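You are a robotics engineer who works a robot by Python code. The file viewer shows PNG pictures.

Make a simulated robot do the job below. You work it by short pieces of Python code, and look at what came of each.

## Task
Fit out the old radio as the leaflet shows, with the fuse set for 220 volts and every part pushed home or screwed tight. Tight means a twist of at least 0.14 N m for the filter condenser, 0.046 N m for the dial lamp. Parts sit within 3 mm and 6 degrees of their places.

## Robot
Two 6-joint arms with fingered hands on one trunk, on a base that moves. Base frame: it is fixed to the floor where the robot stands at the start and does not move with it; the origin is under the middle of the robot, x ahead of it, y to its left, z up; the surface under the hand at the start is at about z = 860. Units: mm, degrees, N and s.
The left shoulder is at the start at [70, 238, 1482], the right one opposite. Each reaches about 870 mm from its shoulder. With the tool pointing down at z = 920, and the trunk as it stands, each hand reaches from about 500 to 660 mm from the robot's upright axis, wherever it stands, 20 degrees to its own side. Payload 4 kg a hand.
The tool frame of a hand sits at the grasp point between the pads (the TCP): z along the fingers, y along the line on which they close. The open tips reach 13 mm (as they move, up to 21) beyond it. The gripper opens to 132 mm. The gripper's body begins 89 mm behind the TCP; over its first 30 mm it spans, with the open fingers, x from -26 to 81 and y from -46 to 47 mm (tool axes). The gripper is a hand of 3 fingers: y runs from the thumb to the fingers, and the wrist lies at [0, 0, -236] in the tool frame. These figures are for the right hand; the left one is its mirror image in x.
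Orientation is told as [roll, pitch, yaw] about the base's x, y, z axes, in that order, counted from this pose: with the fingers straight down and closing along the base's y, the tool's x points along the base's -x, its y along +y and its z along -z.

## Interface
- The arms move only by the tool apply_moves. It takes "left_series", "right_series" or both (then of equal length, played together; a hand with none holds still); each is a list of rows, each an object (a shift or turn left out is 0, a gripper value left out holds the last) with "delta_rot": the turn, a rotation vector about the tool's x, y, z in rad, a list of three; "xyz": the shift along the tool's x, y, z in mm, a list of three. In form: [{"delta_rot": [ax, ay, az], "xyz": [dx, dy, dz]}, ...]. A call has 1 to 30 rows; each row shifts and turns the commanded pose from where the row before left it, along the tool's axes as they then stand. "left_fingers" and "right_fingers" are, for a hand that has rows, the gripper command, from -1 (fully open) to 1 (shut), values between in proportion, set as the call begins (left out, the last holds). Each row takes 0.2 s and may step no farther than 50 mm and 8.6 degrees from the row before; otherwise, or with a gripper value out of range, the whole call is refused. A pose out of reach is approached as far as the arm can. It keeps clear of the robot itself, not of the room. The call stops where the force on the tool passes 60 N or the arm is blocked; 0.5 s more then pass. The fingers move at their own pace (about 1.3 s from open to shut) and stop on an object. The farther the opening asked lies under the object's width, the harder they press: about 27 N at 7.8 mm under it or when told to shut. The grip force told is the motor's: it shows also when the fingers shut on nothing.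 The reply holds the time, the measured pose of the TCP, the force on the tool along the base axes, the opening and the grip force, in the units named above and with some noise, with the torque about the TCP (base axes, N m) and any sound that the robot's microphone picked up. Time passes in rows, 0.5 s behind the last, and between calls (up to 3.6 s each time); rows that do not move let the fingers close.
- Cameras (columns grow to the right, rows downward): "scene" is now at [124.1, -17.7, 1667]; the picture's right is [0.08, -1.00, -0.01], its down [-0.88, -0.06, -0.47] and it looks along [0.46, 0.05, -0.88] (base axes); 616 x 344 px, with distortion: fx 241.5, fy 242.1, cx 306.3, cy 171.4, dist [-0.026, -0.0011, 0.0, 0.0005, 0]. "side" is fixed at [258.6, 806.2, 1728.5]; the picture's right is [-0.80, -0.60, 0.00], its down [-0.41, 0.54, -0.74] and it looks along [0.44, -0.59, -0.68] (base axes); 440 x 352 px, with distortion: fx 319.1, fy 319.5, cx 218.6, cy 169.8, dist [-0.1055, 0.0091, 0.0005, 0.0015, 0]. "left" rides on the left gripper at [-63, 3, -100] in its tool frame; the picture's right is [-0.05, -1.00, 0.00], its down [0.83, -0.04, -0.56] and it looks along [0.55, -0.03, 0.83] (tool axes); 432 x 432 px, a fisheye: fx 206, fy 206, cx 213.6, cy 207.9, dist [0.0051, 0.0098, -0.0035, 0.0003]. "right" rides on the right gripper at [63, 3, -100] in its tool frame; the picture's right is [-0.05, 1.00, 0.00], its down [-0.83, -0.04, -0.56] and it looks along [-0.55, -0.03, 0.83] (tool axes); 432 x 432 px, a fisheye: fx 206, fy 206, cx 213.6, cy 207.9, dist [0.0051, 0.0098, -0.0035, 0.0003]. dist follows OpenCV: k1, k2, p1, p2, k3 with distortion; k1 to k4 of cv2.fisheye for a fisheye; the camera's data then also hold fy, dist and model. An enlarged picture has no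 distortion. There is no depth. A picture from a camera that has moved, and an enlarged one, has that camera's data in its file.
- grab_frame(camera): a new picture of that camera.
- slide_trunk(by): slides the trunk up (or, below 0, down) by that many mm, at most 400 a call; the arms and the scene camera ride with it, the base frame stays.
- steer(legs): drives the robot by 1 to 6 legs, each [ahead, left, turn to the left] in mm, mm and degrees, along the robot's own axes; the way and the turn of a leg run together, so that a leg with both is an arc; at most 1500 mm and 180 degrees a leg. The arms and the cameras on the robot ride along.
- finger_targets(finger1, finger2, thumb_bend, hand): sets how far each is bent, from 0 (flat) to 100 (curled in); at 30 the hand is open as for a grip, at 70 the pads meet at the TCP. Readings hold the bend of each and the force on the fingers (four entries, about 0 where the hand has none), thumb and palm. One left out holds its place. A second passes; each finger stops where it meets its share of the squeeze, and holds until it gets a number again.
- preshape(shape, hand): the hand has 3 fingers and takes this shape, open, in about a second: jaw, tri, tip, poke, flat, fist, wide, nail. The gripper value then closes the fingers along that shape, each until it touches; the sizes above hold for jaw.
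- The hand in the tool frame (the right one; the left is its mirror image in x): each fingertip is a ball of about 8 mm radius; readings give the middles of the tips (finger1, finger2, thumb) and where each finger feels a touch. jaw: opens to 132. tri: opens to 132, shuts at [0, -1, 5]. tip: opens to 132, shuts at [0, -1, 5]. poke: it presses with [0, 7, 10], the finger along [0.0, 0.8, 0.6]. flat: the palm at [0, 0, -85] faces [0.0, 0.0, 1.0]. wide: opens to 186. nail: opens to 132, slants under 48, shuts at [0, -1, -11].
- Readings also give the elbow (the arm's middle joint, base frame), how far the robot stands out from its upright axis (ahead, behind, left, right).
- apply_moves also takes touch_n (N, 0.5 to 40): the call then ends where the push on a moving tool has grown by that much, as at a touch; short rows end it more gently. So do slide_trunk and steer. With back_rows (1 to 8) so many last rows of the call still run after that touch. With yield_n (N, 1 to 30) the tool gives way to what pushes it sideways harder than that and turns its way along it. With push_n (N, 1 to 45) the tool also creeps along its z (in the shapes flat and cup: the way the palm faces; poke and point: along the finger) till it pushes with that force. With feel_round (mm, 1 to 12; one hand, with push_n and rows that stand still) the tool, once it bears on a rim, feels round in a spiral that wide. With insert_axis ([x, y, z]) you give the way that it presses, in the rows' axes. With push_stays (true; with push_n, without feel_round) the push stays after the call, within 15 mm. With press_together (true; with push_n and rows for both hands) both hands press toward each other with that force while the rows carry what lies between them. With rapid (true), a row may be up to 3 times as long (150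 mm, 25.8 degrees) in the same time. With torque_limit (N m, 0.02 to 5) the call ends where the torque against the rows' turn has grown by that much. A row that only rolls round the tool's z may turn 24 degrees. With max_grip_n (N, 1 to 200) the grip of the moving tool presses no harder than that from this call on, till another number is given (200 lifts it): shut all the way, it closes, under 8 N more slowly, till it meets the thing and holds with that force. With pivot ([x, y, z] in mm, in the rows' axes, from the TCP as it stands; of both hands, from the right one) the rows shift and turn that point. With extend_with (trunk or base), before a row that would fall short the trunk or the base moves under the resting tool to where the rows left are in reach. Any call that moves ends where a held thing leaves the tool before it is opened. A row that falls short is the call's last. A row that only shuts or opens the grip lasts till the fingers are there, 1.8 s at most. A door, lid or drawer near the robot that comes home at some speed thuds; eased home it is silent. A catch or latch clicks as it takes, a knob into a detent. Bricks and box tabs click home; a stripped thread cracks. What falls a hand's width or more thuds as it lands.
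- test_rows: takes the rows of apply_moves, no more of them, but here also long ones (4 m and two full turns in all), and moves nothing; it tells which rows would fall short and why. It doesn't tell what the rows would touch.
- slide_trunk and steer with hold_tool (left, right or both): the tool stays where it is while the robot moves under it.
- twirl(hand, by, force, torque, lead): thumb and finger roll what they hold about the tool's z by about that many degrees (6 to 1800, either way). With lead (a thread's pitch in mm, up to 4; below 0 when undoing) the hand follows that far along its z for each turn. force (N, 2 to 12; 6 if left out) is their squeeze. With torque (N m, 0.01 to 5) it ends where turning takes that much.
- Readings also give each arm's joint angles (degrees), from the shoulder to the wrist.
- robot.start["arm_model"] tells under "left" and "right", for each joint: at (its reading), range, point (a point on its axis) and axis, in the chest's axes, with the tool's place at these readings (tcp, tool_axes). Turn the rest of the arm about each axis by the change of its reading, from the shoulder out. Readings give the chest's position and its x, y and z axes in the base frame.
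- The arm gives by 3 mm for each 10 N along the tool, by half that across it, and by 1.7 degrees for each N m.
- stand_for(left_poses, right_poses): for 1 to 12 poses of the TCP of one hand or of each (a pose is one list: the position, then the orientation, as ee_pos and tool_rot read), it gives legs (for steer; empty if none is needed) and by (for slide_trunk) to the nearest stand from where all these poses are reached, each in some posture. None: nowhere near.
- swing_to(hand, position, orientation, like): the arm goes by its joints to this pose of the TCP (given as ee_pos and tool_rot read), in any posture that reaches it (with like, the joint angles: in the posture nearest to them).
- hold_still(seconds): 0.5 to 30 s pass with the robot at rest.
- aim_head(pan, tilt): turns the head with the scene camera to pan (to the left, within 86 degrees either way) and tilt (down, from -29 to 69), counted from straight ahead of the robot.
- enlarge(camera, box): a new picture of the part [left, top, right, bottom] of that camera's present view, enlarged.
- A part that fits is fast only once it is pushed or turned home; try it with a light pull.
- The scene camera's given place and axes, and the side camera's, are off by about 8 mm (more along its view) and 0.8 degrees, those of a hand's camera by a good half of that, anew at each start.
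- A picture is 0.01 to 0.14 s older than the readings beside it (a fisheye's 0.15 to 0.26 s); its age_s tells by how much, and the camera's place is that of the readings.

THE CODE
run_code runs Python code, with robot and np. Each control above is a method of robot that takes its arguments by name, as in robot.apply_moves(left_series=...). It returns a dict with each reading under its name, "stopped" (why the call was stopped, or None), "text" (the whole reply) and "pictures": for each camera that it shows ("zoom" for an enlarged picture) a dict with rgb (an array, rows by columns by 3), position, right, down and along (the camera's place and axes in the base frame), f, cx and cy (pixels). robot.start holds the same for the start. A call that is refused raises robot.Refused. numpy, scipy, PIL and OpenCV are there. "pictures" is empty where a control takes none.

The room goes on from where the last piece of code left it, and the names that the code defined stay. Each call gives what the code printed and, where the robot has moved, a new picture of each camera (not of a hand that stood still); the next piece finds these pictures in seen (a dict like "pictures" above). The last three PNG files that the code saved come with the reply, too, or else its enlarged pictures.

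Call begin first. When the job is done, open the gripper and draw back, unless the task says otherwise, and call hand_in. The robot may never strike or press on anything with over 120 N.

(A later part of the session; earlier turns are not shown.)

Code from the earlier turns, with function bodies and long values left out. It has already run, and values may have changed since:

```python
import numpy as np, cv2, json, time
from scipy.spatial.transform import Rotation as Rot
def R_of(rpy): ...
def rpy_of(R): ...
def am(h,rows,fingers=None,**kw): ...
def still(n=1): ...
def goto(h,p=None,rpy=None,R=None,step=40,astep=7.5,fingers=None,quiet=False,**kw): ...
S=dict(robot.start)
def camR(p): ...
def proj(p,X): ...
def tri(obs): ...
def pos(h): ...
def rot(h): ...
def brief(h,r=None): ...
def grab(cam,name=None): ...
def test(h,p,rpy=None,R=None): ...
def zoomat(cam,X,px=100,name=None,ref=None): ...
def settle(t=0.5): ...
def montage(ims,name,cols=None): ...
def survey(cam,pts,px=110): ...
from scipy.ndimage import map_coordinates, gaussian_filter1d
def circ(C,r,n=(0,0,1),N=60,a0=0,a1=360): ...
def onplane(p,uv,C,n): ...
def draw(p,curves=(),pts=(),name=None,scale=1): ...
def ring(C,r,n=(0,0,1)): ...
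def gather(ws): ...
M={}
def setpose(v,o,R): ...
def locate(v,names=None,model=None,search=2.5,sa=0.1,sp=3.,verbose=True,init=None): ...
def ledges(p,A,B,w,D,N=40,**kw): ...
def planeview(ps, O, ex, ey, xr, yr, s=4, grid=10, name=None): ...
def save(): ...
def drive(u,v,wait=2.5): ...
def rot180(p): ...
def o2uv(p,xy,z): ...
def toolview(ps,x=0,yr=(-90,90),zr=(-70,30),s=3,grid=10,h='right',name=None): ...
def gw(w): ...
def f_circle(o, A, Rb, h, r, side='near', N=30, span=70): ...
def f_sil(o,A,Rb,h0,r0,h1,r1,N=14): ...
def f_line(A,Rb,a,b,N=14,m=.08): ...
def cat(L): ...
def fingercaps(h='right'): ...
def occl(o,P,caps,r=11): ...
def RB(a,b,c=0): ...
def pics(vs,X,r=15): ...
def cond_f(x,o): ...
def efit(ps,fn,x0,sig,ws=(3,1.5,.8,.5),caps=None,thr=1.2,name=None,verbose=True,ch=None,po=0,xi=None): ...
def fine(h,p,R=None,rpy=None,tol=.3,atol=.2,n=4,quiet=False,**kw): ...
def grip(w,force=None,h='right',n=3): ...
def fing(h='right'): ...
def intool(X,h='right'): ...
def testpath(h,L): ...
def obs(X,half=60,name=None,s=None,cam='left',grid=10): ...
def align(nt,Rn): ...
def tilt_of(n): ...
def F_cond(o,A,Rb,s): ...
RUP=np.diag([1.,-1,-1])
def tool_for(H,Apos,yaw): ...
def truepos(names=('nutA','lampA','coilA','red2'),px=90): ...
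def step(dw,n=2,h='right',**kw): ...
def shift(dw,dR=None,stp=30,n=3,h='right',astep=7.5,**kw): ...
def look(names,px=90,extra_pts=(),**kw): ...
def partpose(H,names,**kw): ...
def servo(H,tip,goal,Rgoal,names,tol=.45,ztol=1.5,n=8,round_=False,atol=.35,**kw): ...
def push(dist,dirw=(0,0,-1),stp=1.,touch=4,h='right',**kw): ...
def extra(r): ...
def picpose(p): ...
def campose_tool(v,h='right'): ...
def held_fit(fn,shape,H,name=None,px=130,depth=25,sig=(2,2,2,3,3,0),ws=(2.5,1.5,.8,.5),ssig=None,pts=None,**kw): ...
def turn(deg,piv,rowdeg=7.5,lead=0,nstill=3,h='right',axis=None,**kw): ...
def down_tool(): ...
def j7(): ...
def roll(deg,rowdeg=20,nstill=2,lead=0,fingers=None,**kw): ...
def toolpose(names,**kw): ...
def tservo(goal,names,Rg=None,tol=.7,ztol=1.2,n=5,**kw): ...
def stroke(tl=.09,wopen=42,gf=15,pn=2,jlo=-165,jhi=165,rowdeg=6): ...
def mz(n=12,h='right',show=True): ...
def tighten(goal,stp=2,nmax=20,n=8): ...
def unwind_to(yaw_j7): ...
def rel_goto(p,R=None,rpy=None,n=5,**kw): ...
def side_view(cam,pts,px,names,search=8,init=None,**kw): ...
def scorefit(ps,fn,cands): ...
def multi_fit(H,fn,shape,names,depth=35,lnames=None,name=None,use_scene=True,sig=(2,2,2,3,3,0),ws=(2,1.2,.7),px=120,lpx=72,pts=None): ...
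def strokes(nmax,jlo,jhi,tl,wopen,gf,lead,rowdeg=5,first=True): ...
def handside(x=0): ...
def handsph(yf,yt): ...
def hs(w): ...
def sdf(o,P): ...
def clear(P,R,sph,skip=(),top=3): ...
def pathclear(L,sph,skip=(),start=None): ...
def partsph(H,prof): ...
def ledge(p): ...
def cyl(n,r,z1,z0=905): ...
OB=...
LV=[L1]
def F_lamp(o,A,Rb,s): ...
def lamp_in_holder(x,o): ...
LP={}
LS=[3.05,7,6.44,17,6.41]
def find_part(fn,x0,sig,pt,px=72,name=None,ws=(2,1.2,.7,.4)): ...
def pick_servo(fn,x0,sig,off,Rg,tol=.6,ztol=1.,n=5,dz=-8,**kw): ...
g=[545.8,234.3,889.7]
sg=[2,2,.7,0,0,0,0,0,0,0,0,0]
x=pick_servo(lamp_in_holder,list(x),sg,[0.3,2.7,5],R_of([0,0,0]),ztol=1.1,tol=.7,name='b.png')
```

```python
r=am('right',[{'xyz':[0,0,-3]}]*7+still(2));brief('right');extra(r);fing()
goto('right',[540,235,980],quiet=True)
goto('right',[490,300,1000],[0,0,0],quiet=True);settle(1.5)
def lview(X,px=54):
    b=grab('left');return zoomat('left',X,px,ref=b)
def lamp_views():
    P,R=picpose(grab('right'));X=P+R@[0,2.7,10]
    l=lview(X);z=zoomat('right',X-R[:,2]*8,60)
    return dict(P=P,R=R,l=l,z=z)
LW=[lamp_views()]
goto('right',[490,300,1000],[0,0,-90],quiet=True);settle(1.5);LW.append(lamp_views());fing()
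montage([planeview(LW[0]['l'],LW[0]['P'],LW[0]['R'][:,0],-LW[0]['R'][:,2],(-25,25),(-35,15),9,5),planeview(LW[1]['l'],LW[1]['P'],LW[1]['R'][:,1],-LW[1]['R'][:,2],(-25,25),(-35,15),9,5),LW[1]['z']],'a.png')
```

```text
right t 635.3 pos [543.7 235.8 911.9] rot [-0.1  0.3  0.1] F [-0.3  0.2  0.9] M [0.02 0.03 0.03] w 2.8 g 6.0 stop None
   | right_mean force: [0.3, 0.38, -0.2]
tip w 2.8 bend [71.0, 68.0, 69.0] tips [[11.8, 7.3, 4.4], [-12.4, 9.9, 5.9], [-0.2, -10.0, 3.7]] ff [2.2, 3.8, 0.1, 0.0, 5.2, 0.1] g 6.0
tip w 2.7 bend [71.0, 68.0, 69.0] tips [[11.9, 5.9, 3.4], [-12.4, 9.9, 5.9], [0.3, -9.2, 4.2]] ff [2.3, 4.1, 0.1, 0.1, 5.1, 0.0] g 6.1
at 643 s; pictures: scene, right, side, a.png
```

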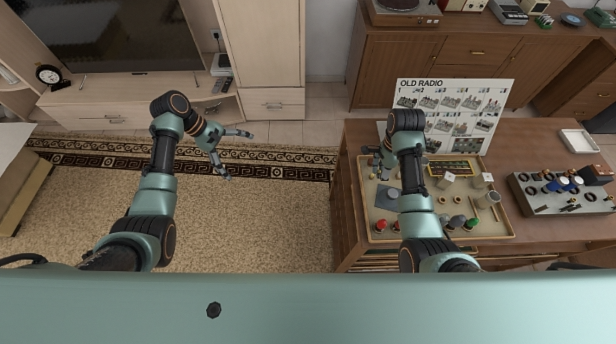

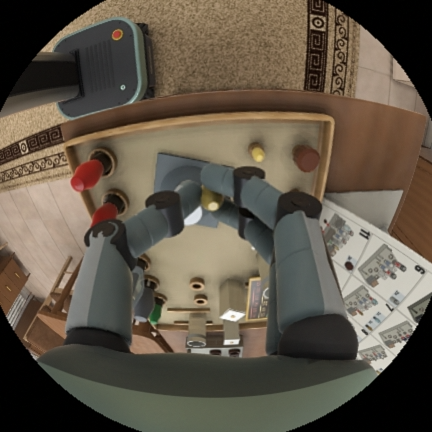

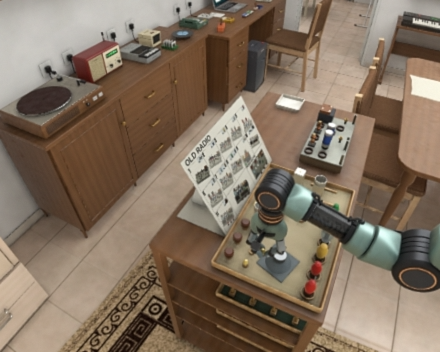

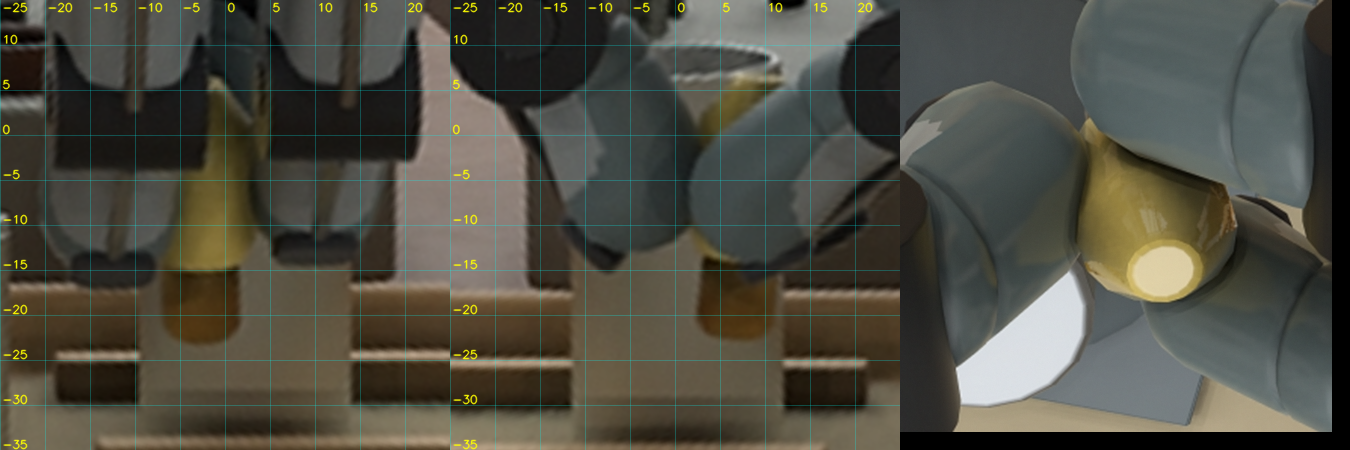

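```python
def intoolpic(p,P,R,off=np.zeros(3)):
    q=dict(p);Rc=camR(p)@R;q['position']=R.T@(p['position']+off-P);q['right'],q['down'],q['along']=Rc;q['position0']=q['position'];return q
def F_lampbase(o,A,Rb,s):
    rb,hb,L=s
    return cat([f_sil(o,A,Rb,-hb-1.5,rb,-L+2,rb,N=10),f_circle(o,A,Rb,-L,rb-.8,N=8,span=50),f_circle(o,A,Rb,-hb,5.6,N=8,span=45)])
def F_lamptop(o,A,Rb):
    return cat([f_circle(o,A,Rb,0,3.05,'all',N=24),f_sil(o,A,Rb,-7.5,6.44,-16,6.42,N=8)])
def lamp_fit(LW,x0=None,name='a.png'):
    ps=[intoolpic(LW[-1]['z'],LW[-1]['P'],LW[-1]['R'])]+[intoolpic(w['l'],w['P'],w['R']) for w in LW]
    O_=[p['position'] for p in ps]
    def g(x,o):
        k=int(np.argmin([np.linalg.norm(o-q) for q in O_]));Rb=RUP@RB(x[3],x[4]);A=x[:3]+Rb[:,2]*10
        if k==0: return F_lamptop(o,A,Rb)
        return F_lampbase(o,A+LW[k-1]['R'].T@(x[5:8]+[x[11+k-1],0,0]),Rb,x[8:11])
    x0=np.r_[[0,3.7,4.5,0,0, 2.2,0,-.5, 4.35,19.5,27.7],np.zeros(len(LW))] if x0 is None else x0
    # coarse start
    c=scorefit(ps[:1],g,[x0+np.r_[0,0,0,a,b,np.zeros(len(x0)-5)] for a in range(-14,15,2) for b in range(-14,15,2)])
    x=efit(ps,g,x0,[.7,.5,1,10,10, 1.5,0,2, .2,.6,.6]+[.6]*len(LW),ws=(1.8,1.3,.8,.5),name=name,xi=c)
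    Rb=RUP@RB(x[3],x[4]);H=(x[:3]+Rb[:,2]*10,Rb);print('top',H[0],'axis',Rb[:,2]*57.3,'tip',H[0]-Rb[:,2]*x[10]);return H,x
H,xl=lamp_fit(LW)
```

```text
efit [ -0.48   4.47   3.87 -10.77  15.66   0.24   0.    -1.     4.93  19.38  27.37   0.15  -0.46] sd [0.26 0.1  0.46 0.59 0.68 0.43 0.48 0.03 0.39 0.39 0.46 0.46] n 100 inl 0.58 
top [ 2.17  2.6  -5.59] axis [ 15.2  -10.71 -54.2 ] tip [-5.09  7.71 20.29]
at 643 s; pictures: a.png
```

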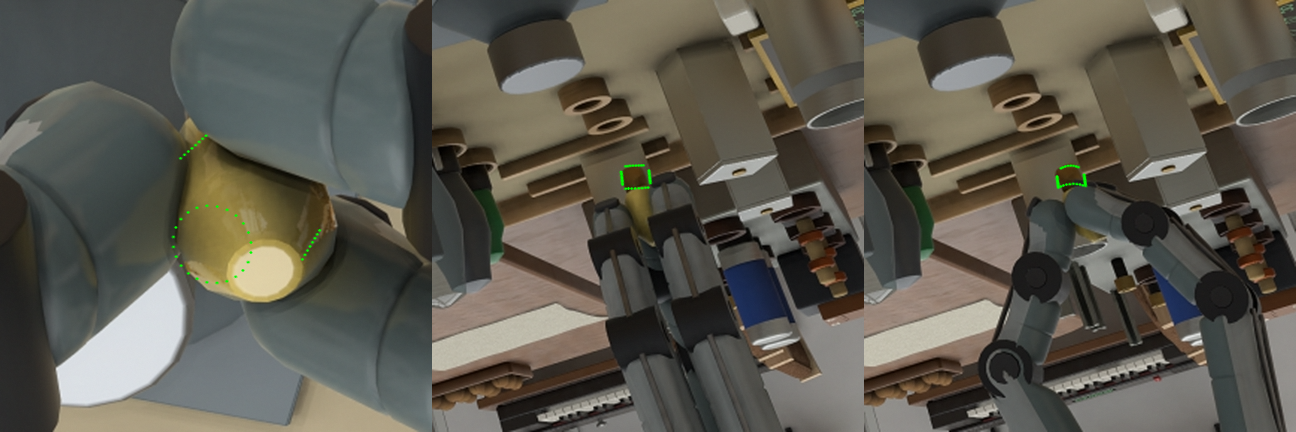

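```python
pz=intoolpic(LW[-1]['z'],LW[-1]['P'],LW[-1]['R'])
for z in(-4.5,-5.5,-6.5): print(onplane(pz,np.array([[264,270.]]),[0,0,z],[0,0,1]),np.linalg.norm(onplane(pz,np.array([[235,270.]]),[0,0,z],[0,0,1])-onplane(pz,np.array([[293,270.]]),[0,0,z],[0,0,1]))/2)
def F_lamptop(o,A,Rb):
    return cat([f_circle(o,A,Rb,0,2.4,'all',N=24),f_circle(o,A,Rb,-6.6,6.44,'far',N=24,span=95)])
def lamp_fit(LW,topuv,name='a.png',c0=(0,4,4.5)):
    ps=[intoolpic(LW[-1]['z'],LW[-1]['P'],LW[-1]['R'])]+[intoolpic(w['l'],w['P'],w['R']) for w in LW]
    O_=[p['position'] for p in ps]
    def g(x,o):
        k=int(np.argmin([np.linalg.norm(o-q) for q in O_]));Rb=RUP@RB(x[3],x[4]);A=x[:3]+Rb[:,2]*10
        if k==0: return f_circle(o,A,Rb,0,x[11],'all',N=24)
        return F_lampbase(o,A+LW[k-1]['R'].T@(x[5:8]+[x[12+k-1],0,0]),Rb,x[8:11])
    x0=np.r_[c0,[0,0, 2.2,0,-.5, 4.35,19.5,27.7,2.4],np.zeros(len(LW))]
    T=onplane(ps[0],np.array([topuv],float),[0,0,c0[2]-10],[0,0,1])[0];n=RUP.T@(T-c0);n/=np.linalg.norm(n)
    c=x0.copy();c[3:5]=tilt_of(n)
    x=efit(ps,g,x0,[.7,.5,1,10,10, 1.5,0,2, .2,.6,.6,.1]+[.6]*len(LW),ws=(1.5,1.0,.8,.5),name=name,xi=c)
    Rb=RUP@RB(x[3],x[4]);H=(x[:3]+Rb[:,2]*10,Rb);print('top',H[0],'axis',Rb[:,2]*57.3,'tip',H[0]-Rb[:,2]*x[10]);return H,x
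H,xl=lamp_fit(LW,(264,270))
```

```text
[[-1.06  6.42 -4.5 ]] 2.2510048221320047
[[-0.41  6.45 -5.5 ]] 2.2272340974657796
[[ 0.23  6.49 -6.5 ]] 2.203463372799555
efit [ 0.06  4.39  3.17 10.19 -0.36  2.86  0.   -0.39  4.26 19.07 28.3   2.53  0.25 -0.15] sd [0.26 0.12 0.41 0.67 0.65 0.44 0.58 0.03 0.41 0.41 0.04 0.48 0.47] n 79 inl 0.87 
top [-0.    6.16 -6.67] axis [ -0.35  10.14 -56.4 ] tip [ 0.17  1.15 21.19]
at 643 s; pictures: a.png
```

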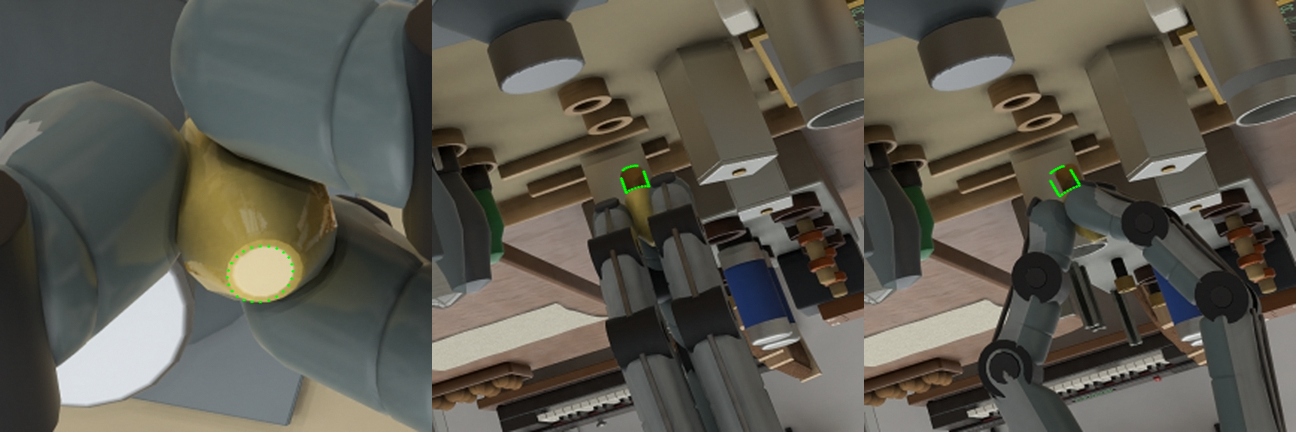

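```python
def lamptop(z=-5.5,name=None):
    b=grab('right');P,R=picpose(b);p=intoolpic(zoomat('right',P+R@[0,2.7,2],60,ref=b),P,R)
    im=p['rgb'].astype(np.float32)
    # search for a disc of 2.3 to 3.1 mm radius in the plane z
    best=None;G=cv2.GaussianBlur(im,(0,0),1.2);G=np.minimum(np.sqrt((cv2.Sobel(G,5,1,0)**2+cv2.Sobel(G,5,0,1)**2).sum(2)),25);G=cv2.GaussianBlur(G,(0,0),1.5)
    for r in(2.25,2.85):
        c0=circ([0,0,z],r,N=24)
        XY=np.array(np.meshgrid(np.arange(-5,5,.2),np.arange(-4,11,.2),[0],indexing='ij')).reshape(3,-1).T
        uv=proj(p,(XY[:,None]+c0[None]).reshape(-1,3));sc=np.percentile(map_coordinates(G,[uv[:,1],uv[:,0]],order=1).reshape(len(XY),-1),25,axis=1)
        best=sc if best is None else best+sc
    T=XY[best.argmax()]+[0,0,z]
    return T,draw(p,[ring(T,2.85)],name=name)
ims=[]
for i in range(3):
    T,im=lamptop();ims.append(im);print(T);fing();settle(8)
montage(ims,'a.png')
```

```text
[-0.4  6.4 -5.5]
tip w 2.7 bend [71.0, 68.0, 69.0] tips [[11.9, 5.9, 3.4], [-12.4, 9.9, 5.9], [0.3, -9.2, 4.2]] ff [2.3, 4.1, 0.1, 0.1, 5.1, 0.0] g 6.1
[-0.6  6.4 -5.5]
tip w 2.7 bend [71.0, 68.0, 69.0] tips [[11.9, 5.9, 3.4], [-12.4, 9.9, 5.9], [0.3, -9.2, 4.2]] ff [2.3, 4.1, 0.0, 0.0, 5.0, 0.0] g 5.8
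[-0.6  6.4 -5.5]
tip w 2.7 bend [71.0, 68.0, 69.0] tips [[11.9, 5.9, 3.4], [-12.4, 9.9, 5.9], [0.3, -9.2, 4.2]] ff [2.3, 4.0, 0.0, 0.0, 5.0, 0.0] g 6.2
at 667 s; pictures: scene, side, a.png
```

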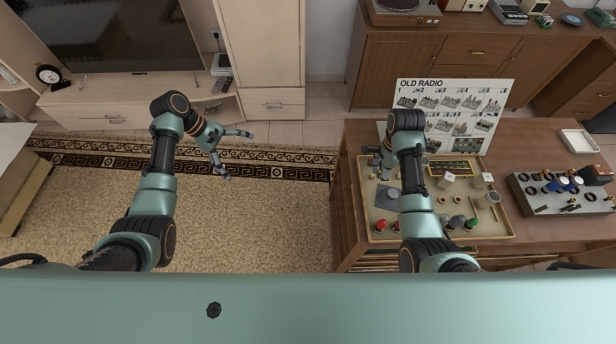

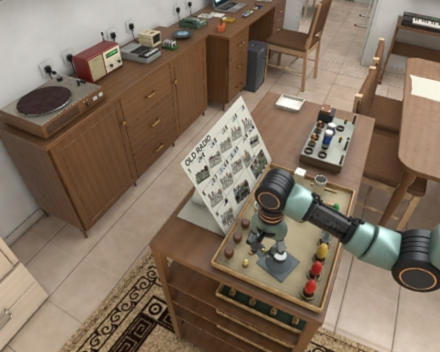

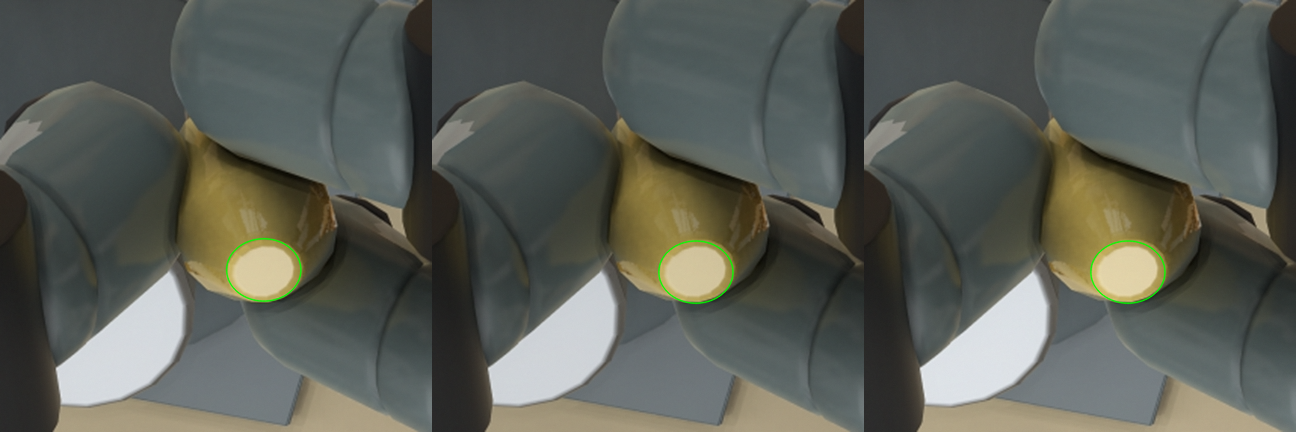

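```python
for n in('lampA','lampB'):
    print(n,[(y,clear(M[n][0]+[0,0,14],[0,0,y],handsph(17,20),skip=[n],top=1)[0][1]) for y in range(70,-261,-10)])
nz=np.array([-.5,2.9,-28]);nz/=np.linalg.norm(nz)
def frame_z(n,xref=(1,0,0)):
    n=np.array(n,float)/np.linalg.norm(n);x=np.array(xref,float)-n*(n@xref);x/=np.linalg.norm(x);return np.stack([x,np.cross(n,x),n],1)
H=(np.array([-.5,6.4,-5.7]),frame_z(nz));LL=28.1
goto('right',[500,220,1060],[0,0,0],quiet=True)
drive(-45,-63);brief('right');fing()
RLo=rot('left');pl=pos('left')+[-55,0,0];print(test('left',pl,R=RLo))
print(lamptop(name='a.png')[0])
```

```text
lampA [(70, -6.1), (60, -5.7), (50, -11.0), (40, -11.8), (30, -8.8), (20, -3.8), (10, 0.7), (0, 4.6), (-10, 7.9), (-20, 3.2), (-30, -2.6), (-40, -9.3), (-50, -15.5), (-60, -18.4), (-70, -14.9), (-80, -13.9), (-90, -17.8), (-100, -17.1), (-110, -11.8), (-120, -8.2), (-130, -5.4), (-140, -1.8), (-150, 2.7), (-160, 7.4), (-170, 12.1), (-180, 16.4), (-190, 14.0), (-200, 8.2), (-210, 4.8), (-220, 1.9), (-230, -5.6), (-240, -12.9), (-250, -17.3), (-260, -18.3)]
lampB [(70, -11.5), (60, -8.0), (50, -3.5), (40, 0.5), (30, 4.0), (20, 7.4), (10, 11.0), (0, 14.6), (-10, 18.1), (-20, 15.6), (-30, 11.6), (-40, 7.1), (-50, 2.4), (-60, -2.3), (-70, -6.5), (-80, -7.9), (-90, -8.2), (-100, -5.9), (-110, -1.3), (-120, 3.4), (-130, 8.0), (-140, 12.2), (-150, 16.0), (-160, 17.8), (-170, 14.2), (-180, 10.6), (-190, 7.0), (-200, 3.8), (-210, 0.0), (-220, -4.2), (-230, -8.2), (-240, -11.3), (-250, -10.2), (-260, -4.5)]
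base [-50.01 -74.06   0.3 ]
right t 676.8 pos [ 468.9 -391.5 1060.8] rot [ 0.1 -0.5 -0.5] F [-0.9  0.1  0.1] M [0.02 0.05 0.03] w 2.7 g 6.4 stop None
tip w 2.7 bend [71.0, 68.0, 69.0] tips [[11.9, 5.9, 3.4], [-12.4, 9.9, 5.9], [0.3, -9.2, 4.2]] ff [2.5, 4.4, 0.0, 0.1, 4.9, 0.0] g 6.4
every row is in reach
[ 4.4  9.6 -5.5]
at 677 s; pictures: scene, right, left, side, a.png
```

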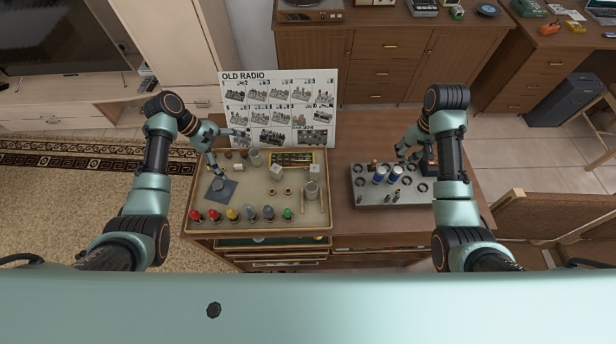

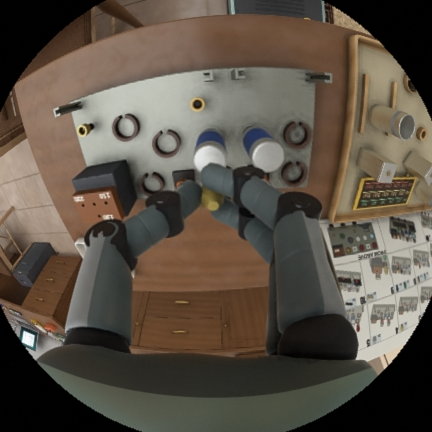

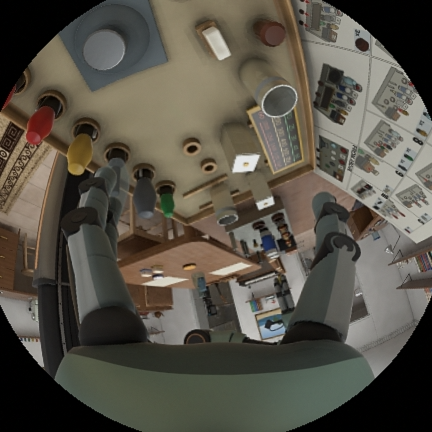

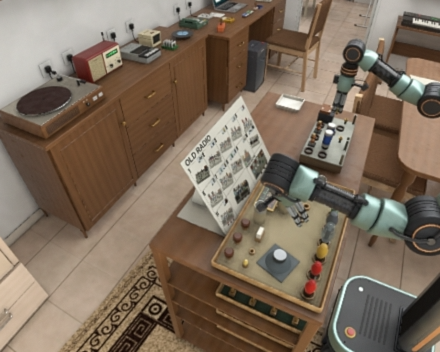

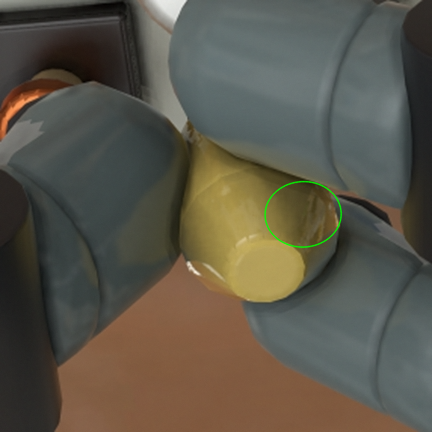

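```python
print([(rot('left')@np.array(t)+pl).round() for t in S['left_fingertips']])
goto('left',pl,R=RLo)
tgt=M['lampB'][0]
p,Rg=tool_for(H,tgt+[0,0,LL+8],15)
print(p,rpy_of(Rg),testpath('right',[([p[0],p[1],1030],Rg),(p,Rg)]),pathclear([([p[0],p[1],1030],Rg),(p-[0,0,12],Rg)],handsph(9,10),skip=['lampB']))
goto('right',[p[0],p[1],1030],R=Rg,quiet=True);rel_goto(p,Rg,stp=15,touch_n=4);settle(1)
NM=['green','black','amber','lampA','f110','f0','lampB']
A,Rb,v=partpose(H,NM);print('tip',A+Rb@[0,0,-LL]-tgt,Rb[:2,2]*57.3)
def sview(X,half=20,cam='scene'):
    return obs(X,half,cam=cam,grid=5)
montage([sview(tgt+[0,0,8],20,'left'),zoomat('scene',tgt+[0,0,8],60)],'a.png')
```

```text
[array([ 383.,  182., 1014.]), array([ 371.,  163., 1024.]), array([ 506.,  107., 1056.])]
left t 678.4 pos [ 440.9  143.7 1042.3] rot [-15.9  25.4  55.8] F [ 0.3 -0.2 -0.1] M [-0.01  0.02  0.02] w 131.7 g 0.0 stop None
[ 437.42 -554.34  960.94] [ 5.91 -1.02 14.95] every row is in reach [('post4', 5.9), ('chassis', 28.7), ('s_green', 31.9)]
right t 685.3 pos [ 437.5 -552.1  962. ] rot [ 5.9 -1.  14.9] F [-0.1  0.2  0.4] M [ 0.01 -0.01 -0.02] w 2.9 g 6.0 stop None
   | right_mean force: [-0.17, -0.14, 0.0]
locate d [ 2.07 -0.04  0.51] rot [ 0.01  0.13 -0.04] {'green': 0.17, 'amber': 0.42, 'lampA': 1.0, 'f110': 1.0, 'f0': 1.0, 'lampB': 0.44}
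tip [ 1.69  2.52 10.25] [ 0.15 -0.11]
at 686 s; pictures: scene, right, left, side, a.png
```

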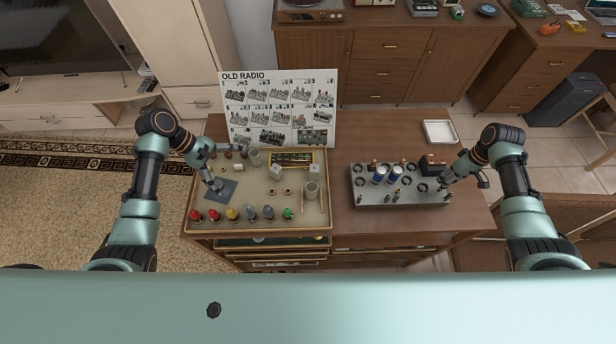

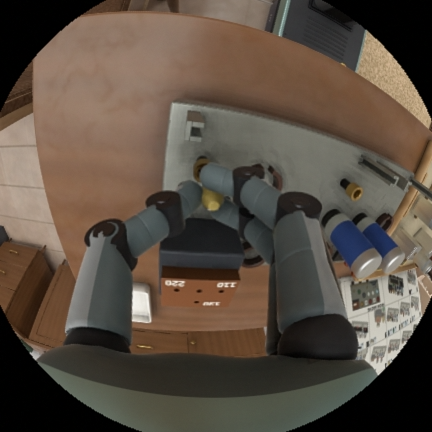

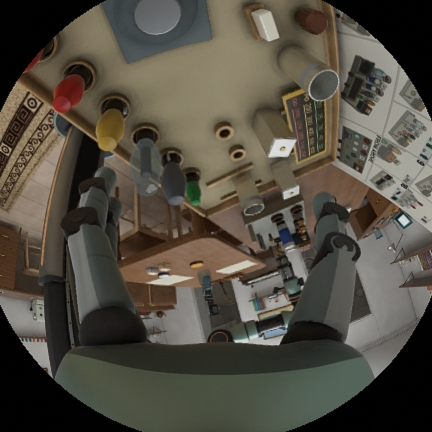

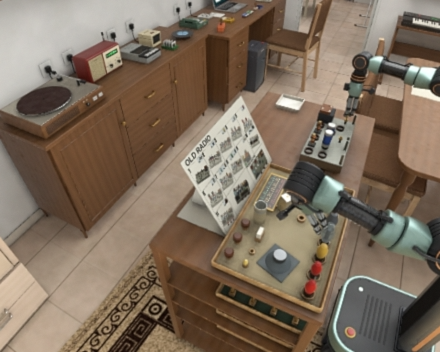

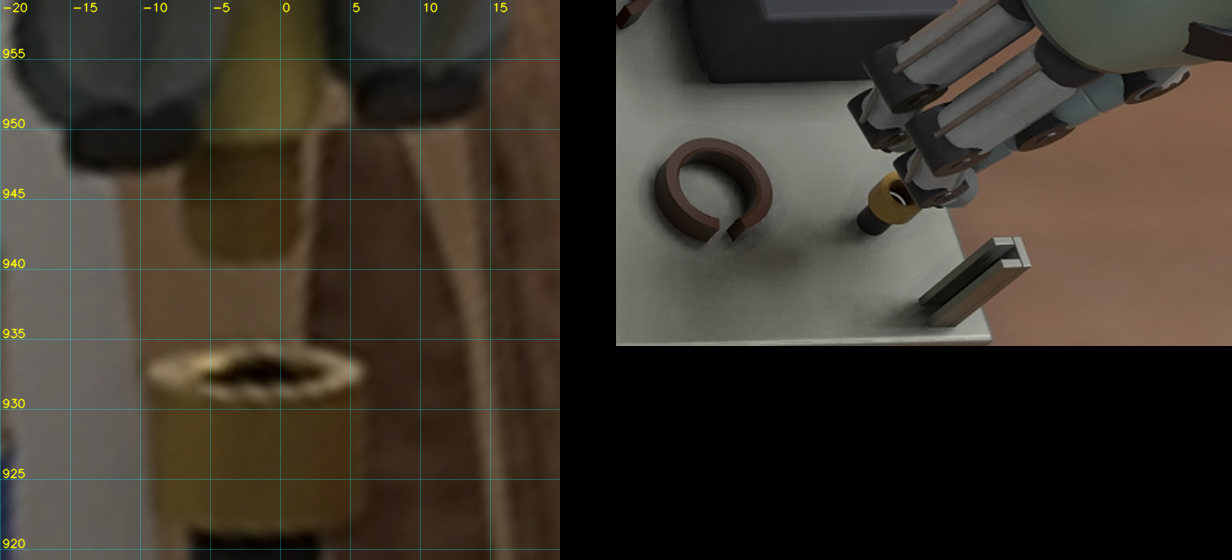

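```python
NM=['lampA','f110','f0','f220','f130','amber','lampB']
LL=29.
def hover(H,tip,goal,names,tol=.6,ztol=1.2,n=6,**kw):
    for i in range(n):
        A,Rb,v=partpose(H,names,verbose=False,**kw);e=np.array(goal)-(A+Rb@np.array(tip,float));print(' hover err',e.round(2),'tilt',(Rb[:2,2]*57.3).round(2))
        if np.linalg.norm(e[:2])<tol and abs(e[2])<ztol: return True
        if i==n-1: return False
        shift(e*(.9 if np.linalg.norm(e)>2.5 else .6),stp=4,n=6)
hover(H,[0,0,-LL],tgt+[.3,0,3],NM)
i1=sview(tgt+[0,0,8],20,'left')
push(9,stp=.7,touch=2.5)
A,Rb,v=partpose(H,NM);print('tip',A+Rb@[0,0,-LL]-tgt);fing()
montage([i1,sview(tgt+[0,0,8],20,'left'),lamptop()[1]],'a.png')
```

```text
hover err [-1.39 -2.56 -6.35] tilt [ 0.15 -0.1 ]
 hover err [-0.21 -0.59 -0.  ] tilt [ 0.21 -0.1 ]
 hover err [-0.81  0.28 -0.53] tilt [ 0.2 -0.1]
 hover err [-0.61  0.07  1.01] tilt [ 0.18 -0.14]
 hover err [ 0.85 -0.13 -0.63] tilt [ 0.2  -0.09]
 hover err [ 0.22  0.6  -0.2 ] tilt [ 0.23 -0.08]
right t 696.8 pos [ 435.5 -555.2  950.5] rot [ 5.9 -1.  14.9] F [ 1.  -0.3 -0.5] M [-0.02  0.04 -0.03] w 2.2 g 5.1 stop stopped in row 11 (right hand): the force on the tool changed by as much as was asked; the commanded pose now lies on the row's line, as far along as the tool got
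   | stopped in row 11 (right hand): the force on the tool changed by as much as was asked; the commanded pose now lies on the row's line, as far along as the tool got
locate d [0.07 0.79 1.57] rot [ 0.02  0.05 -0.03] {'lampA': 1.0, 'f110': 1.0, 'f0': 1.0, 'f220': 1.0, 'f130': 1.0, 'amber': 0.48}
tip [ 0.07 -0.02 -2.93]
tip w 2.2 bend [71.0, 69.0, 69.0] tips [[11.9, 5.9, 3.4], [-12.1, 10.5, 5.2], [0.3, -9.2, 4.2]] ff [2.5, 4.4, 0.1, 0.1, 4.5, 0.1] g 5.1
at 697 s; pictures: scene, right, side, a.png
```

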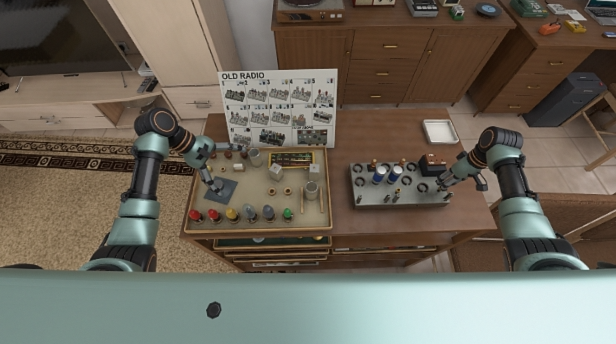

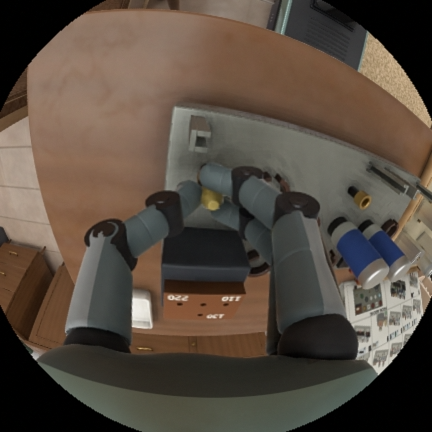

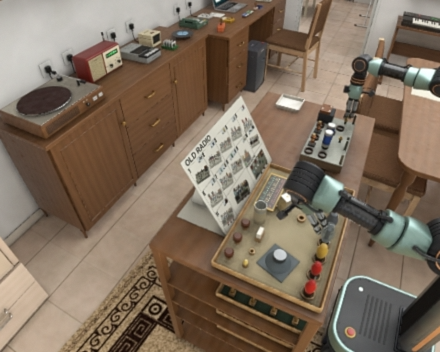

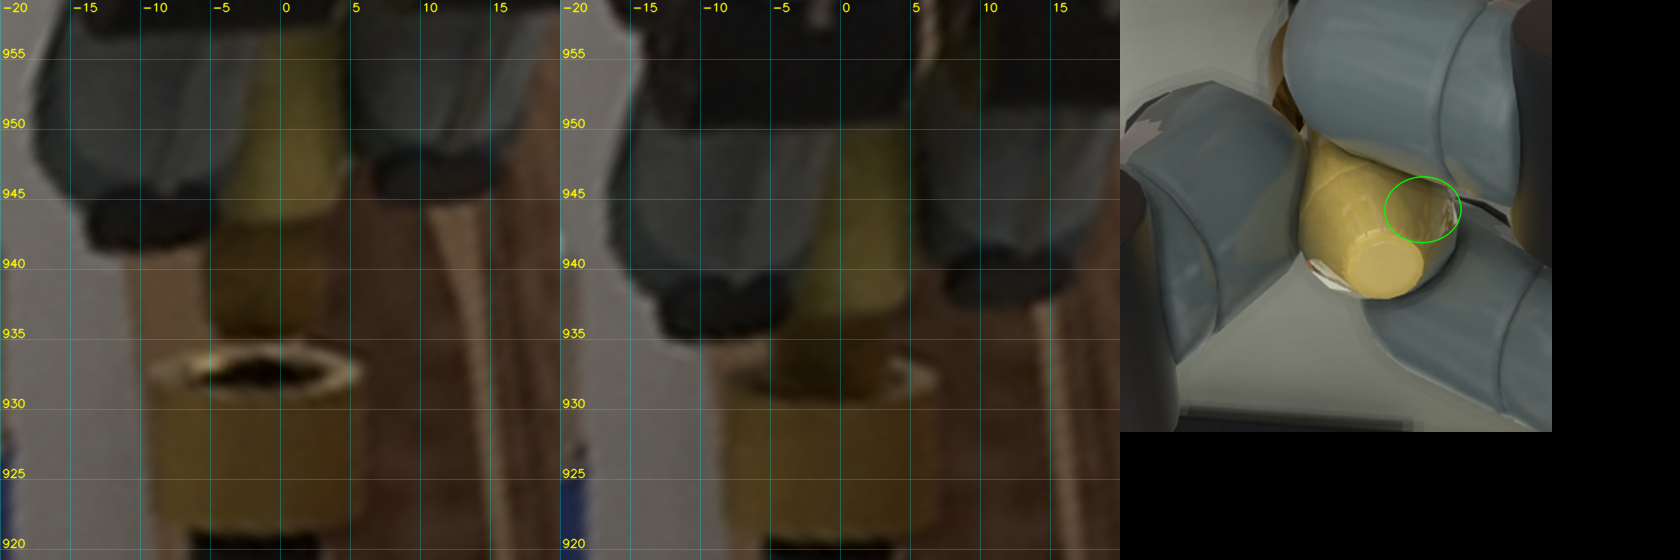

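```python
piv=H[0]-H[1][:,2]*24
r=turn(58,piv,rowdeg=3,axis=down_tool(),push_n=1.5,torque_limit=0.06);fing()
i1=sview(tgt+[0,0,8],20,'left')
r=push(3,dirw=(0,0,1),stp=.5,touch=3);fing()
montage([i1,sview(tgt+[0,0,8],20,'left'),lamptop()[1]],'a.png')
```

```text
right t 701.6 pos [ 431.1 -553.2  949.5] rot [  6.   -0.9 -43.3] F [ 3.2 -1.   2.1] M [-0.02 -0.01  0.  ] w 1.0 g 5.9 stop None
   | right_mean force: [2.19, -0.72, 1.73]
tip w 1.0 bend [71.0, 68.0, 70.0] tips [[11.9, 5.9, 3.4], [-11.3, 11.7, 6.5], [0.3, -7.6, 3.9]] ff [2.9, 6.5, 0.0, 0.0, 4.6, 0.1] g 5.9
right t 703.1 pos [ 430.9 -553.3  949.7] rot [  6.   -0.7 -43.2] F [ 2.  -1.7 -1. ] M [-0.01  0.02 -0.03] w 1.8 g 6.0 stop stopped in row 5 (right hand): the force on the tool changed by as much as was asked; the commanded pose now lies on the row's line, as far along as the tool got
   | stopped in row 5 (right hand): the force on the tool changed by as much as was asked; the commanded pose now lies on the row's line, as far along as the tool got
tip w 1.8 bend [71.0, 68.0, 70.0] tips [[11.9, 5.9, 3.4], [-11.6, 11.3, 4.9], [0.3, -7.6, 3.9]] ff [2.6, 6.6, 0.0, 0.0, 4.0, 0.0] g 6.0
at 703 s; pictures: scene, right, side, a.png
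```

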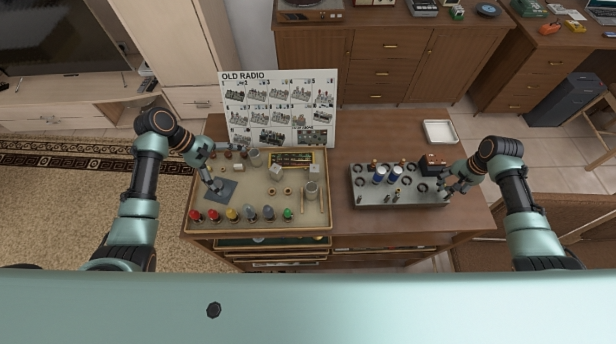

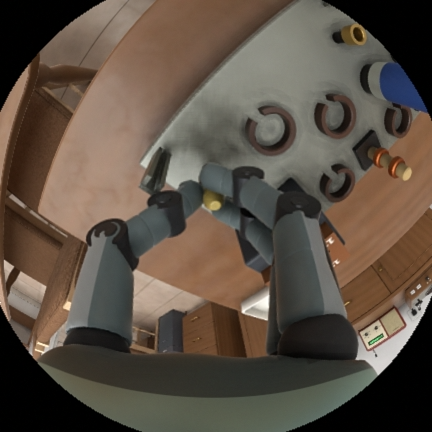

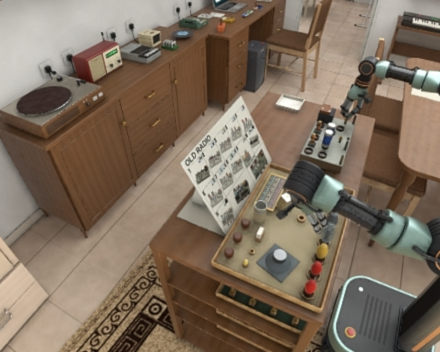

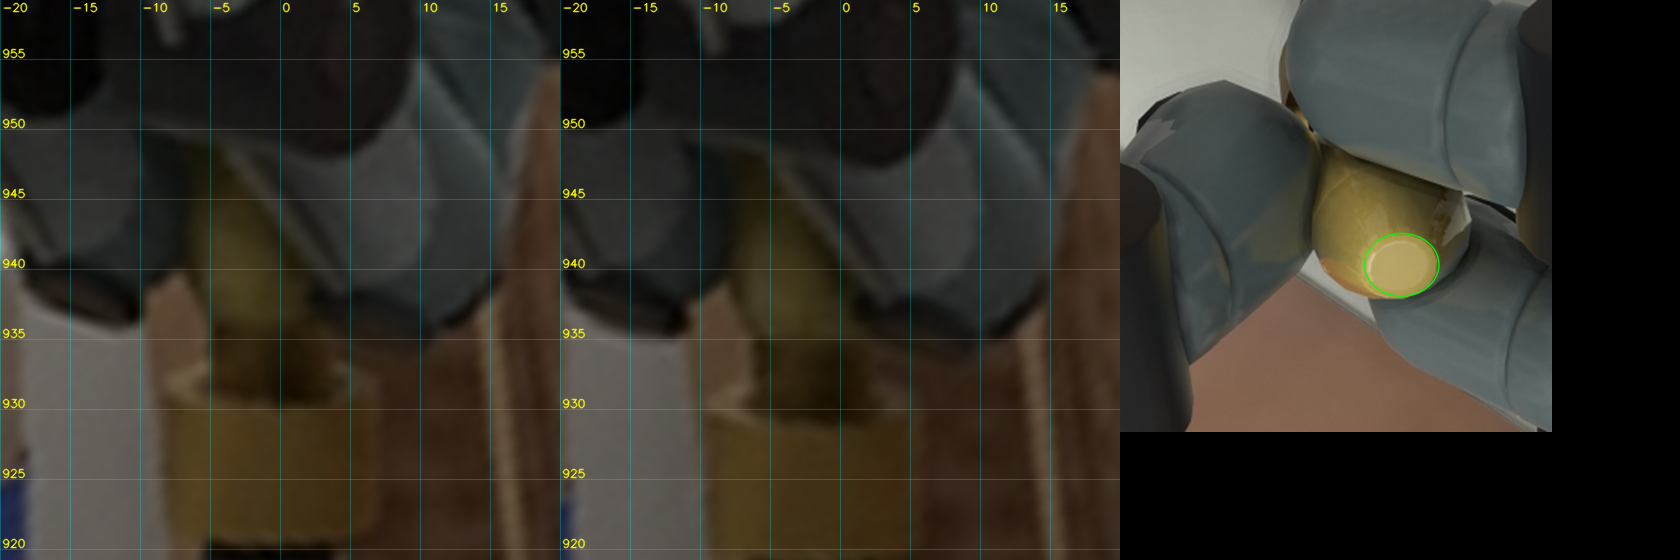

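```python
grip(20,n=5);brief('right')
shift([0,0,26],stp=6,n=1,touch_n=3)
rel_goto(tgt+[0,0,45],rpy=[0,0,22]);settle(.5)
NM=['green','black','amber','lampA','f110','f0','f220','lampB']
v,d=look(NM,extra_pts=[tgt+[0,0,12]])
z=zoomat('right',tgt+[0,0,12],54);z['position']=v[0]['position'];z['right'],z['down'],z['along']=camR(v[0])
def lamp_free(x,o): return F_lamp(o,x[:3],RB(x[3],x[4]),LS)
x=efit([z],lamp_free,list(tgt+[0,0,24])+[0,0],[.5,.5,2,3,3],ws=(1.5,1,.6,.4),name='b.png');print(x[:3]-tgt)
montage([sview(tgt+[0,0,10],20,'left'),zoomat('scene',tgt+[0,0,8],60)],'a.png')
```

```text
right t 705.4 pos [ 430.1 -554.9  950.5] rot [  5.7  -0.9 -43.1] F [ 1.4 -3.1  0.9] M [0.   0.   0.12] w 20.4 g 0.0 stop None
right t 709.7 pos [ 437.  -548.4  974. ] rot [ 0.1  0.1 22.1] F [ 0.3 -0.1  0.2] M [-0.02 -0.01  0.  ] w 19.8 g 0.1 stop None
   | right_mean force: [0.02, 0.25, 0.11]
locate d [0.54 0.5  1.14] rot [-0.09  0.14 -0.02] {'green': 0.21, 'amber': 0.83, 'lampA': 1.0, 'f110': 1.0, 'f0': 1.0, 'f220': 1.0, 'lampB': 0.71}
efit [ 436.63 -548.63  955.7     0.59   -1.92] sd [0.29 0.08 0.57 0.38 1.24] n 44 inl 0.86 
[ 0.33  0.02 24.52]
at 710 s; pictures: scene, right, side, b.png, a.png
```

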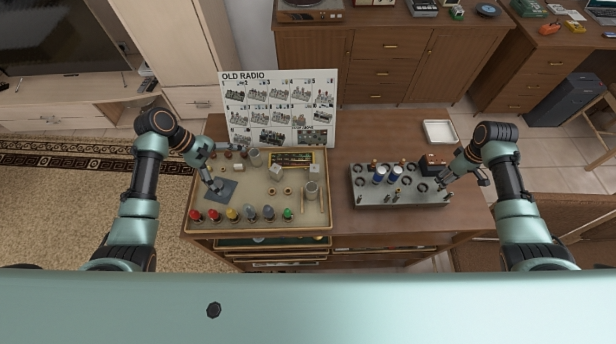

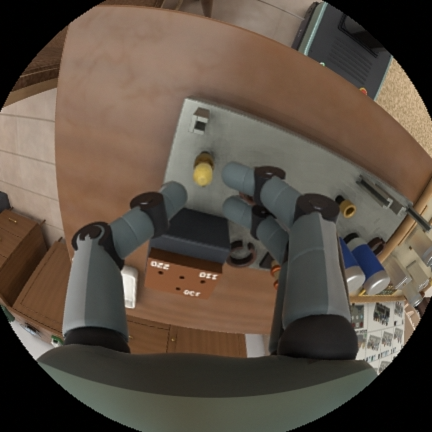

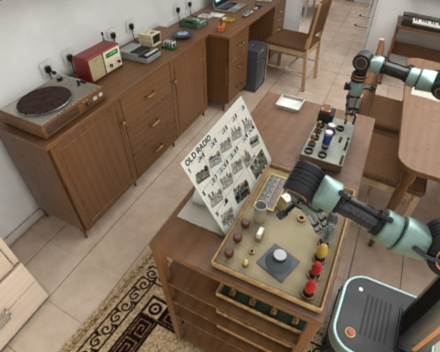

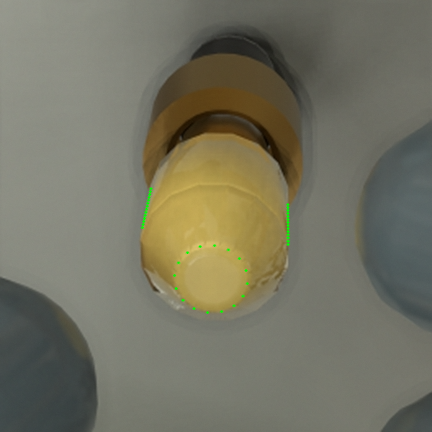

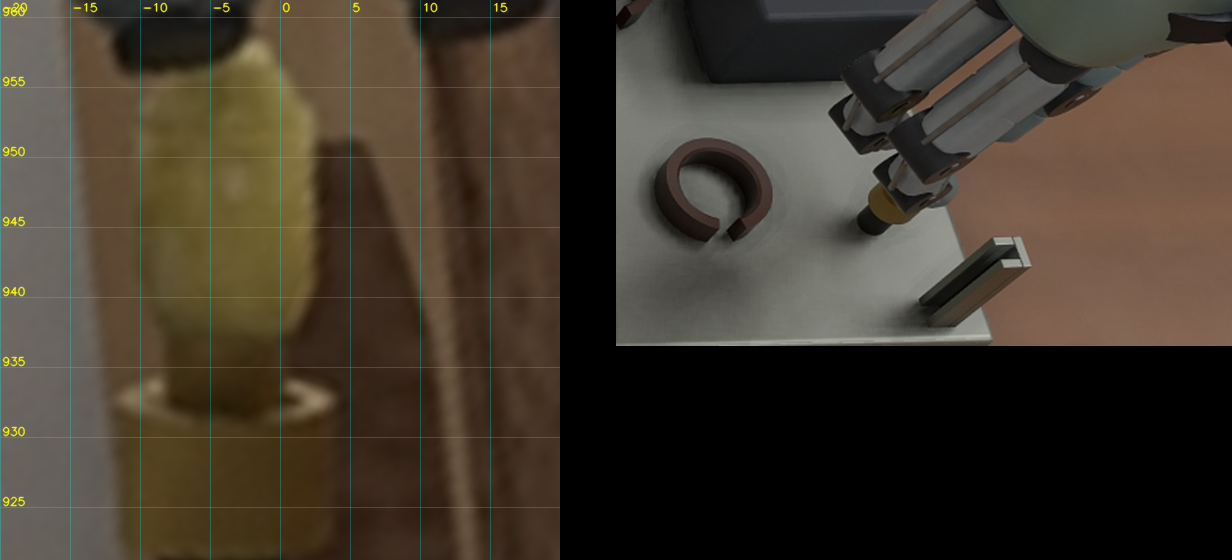

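```python
NM=['amber','lampA','f110','f0','f220','f130']
tservo(tgt+[0,0,42],NM,ztol=3,tol=.7)
shift([0,0,-25],stp=5,n=4,touch_n=3);brief('right')
tservo(tgt+[0,0,17],NM,n=4,tol=.7,ztol=1)
grip(None,5,n=12);brief('right');fing();print(j7(),S.get('right_touch'))
jl=j7()
strokes(4,jl,jl+56,.035,19,5,1.8,rowdeg=4)
montage([sview(tgt+[0,0,10],20,'left'),lamptop()[1]],'a.png')
```

```text
tservo [-2.5  -1.39 -2.55] [-0.1  -0.22 -0.  ]
 tservo [-0.92  0.47 -0.42] [-0.09 -0.22 -0.  ]
 tservo [ 0.34 -0.12 -0.2 ] [-0.08 -0.2  -0.  ]
right t 714.8 pos [ 434.2 -549.4  947.6] rot [-0.1 -0.1 22. ] F [0.8 0.1 0. ] M [ 0.    0.01 -0.05] w 19.8 g 0.0 stop None
 tservo [-0.55  0.17 -0.43] [0.07 0.03 0.  ]
right t 718.0 pos [ 434.2 -549.4  947.1] rot [-0.1 -0.1 22. ] F [ 1.1 -1.9  0.3] M [-0.   -0.02 -0.01] w 3.5 g 5.1 stop None
tip w 3.5 bend [71.0, 71.0, 67.0] tips [[12.4, 5.5, 3.9], [-12.2, 6.3, 5.7], [-0.1, -14.1, 4.2]] ff [0.7, 2.6, 0.0, 0.0, 4.8, 0.0] g 5.1
-120.5 [[6.2, 2.1, 4.7], [-6.1, 1.7, 6.2], [-0.5, -6.6, 3.9]]
0 tot 56 z 947.1 F [ 2.2 -0.6 -0.4] Mz 0.0 w 3.3 
1 tot 112 z 946.0 F [ 1.6 -0.3  0.6] Mz -0.02 w 4.1 
2 tot 168 z 945.3 F [ 1.9 -1.6  0.4] Mz -0.02 w 2.1 
3 tot 224 z 947.4 F [ 0.8 -1.4  0.7] Mz -0.02 w 3.6
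at 748 s; pictures: scene, right, side, a.png
```

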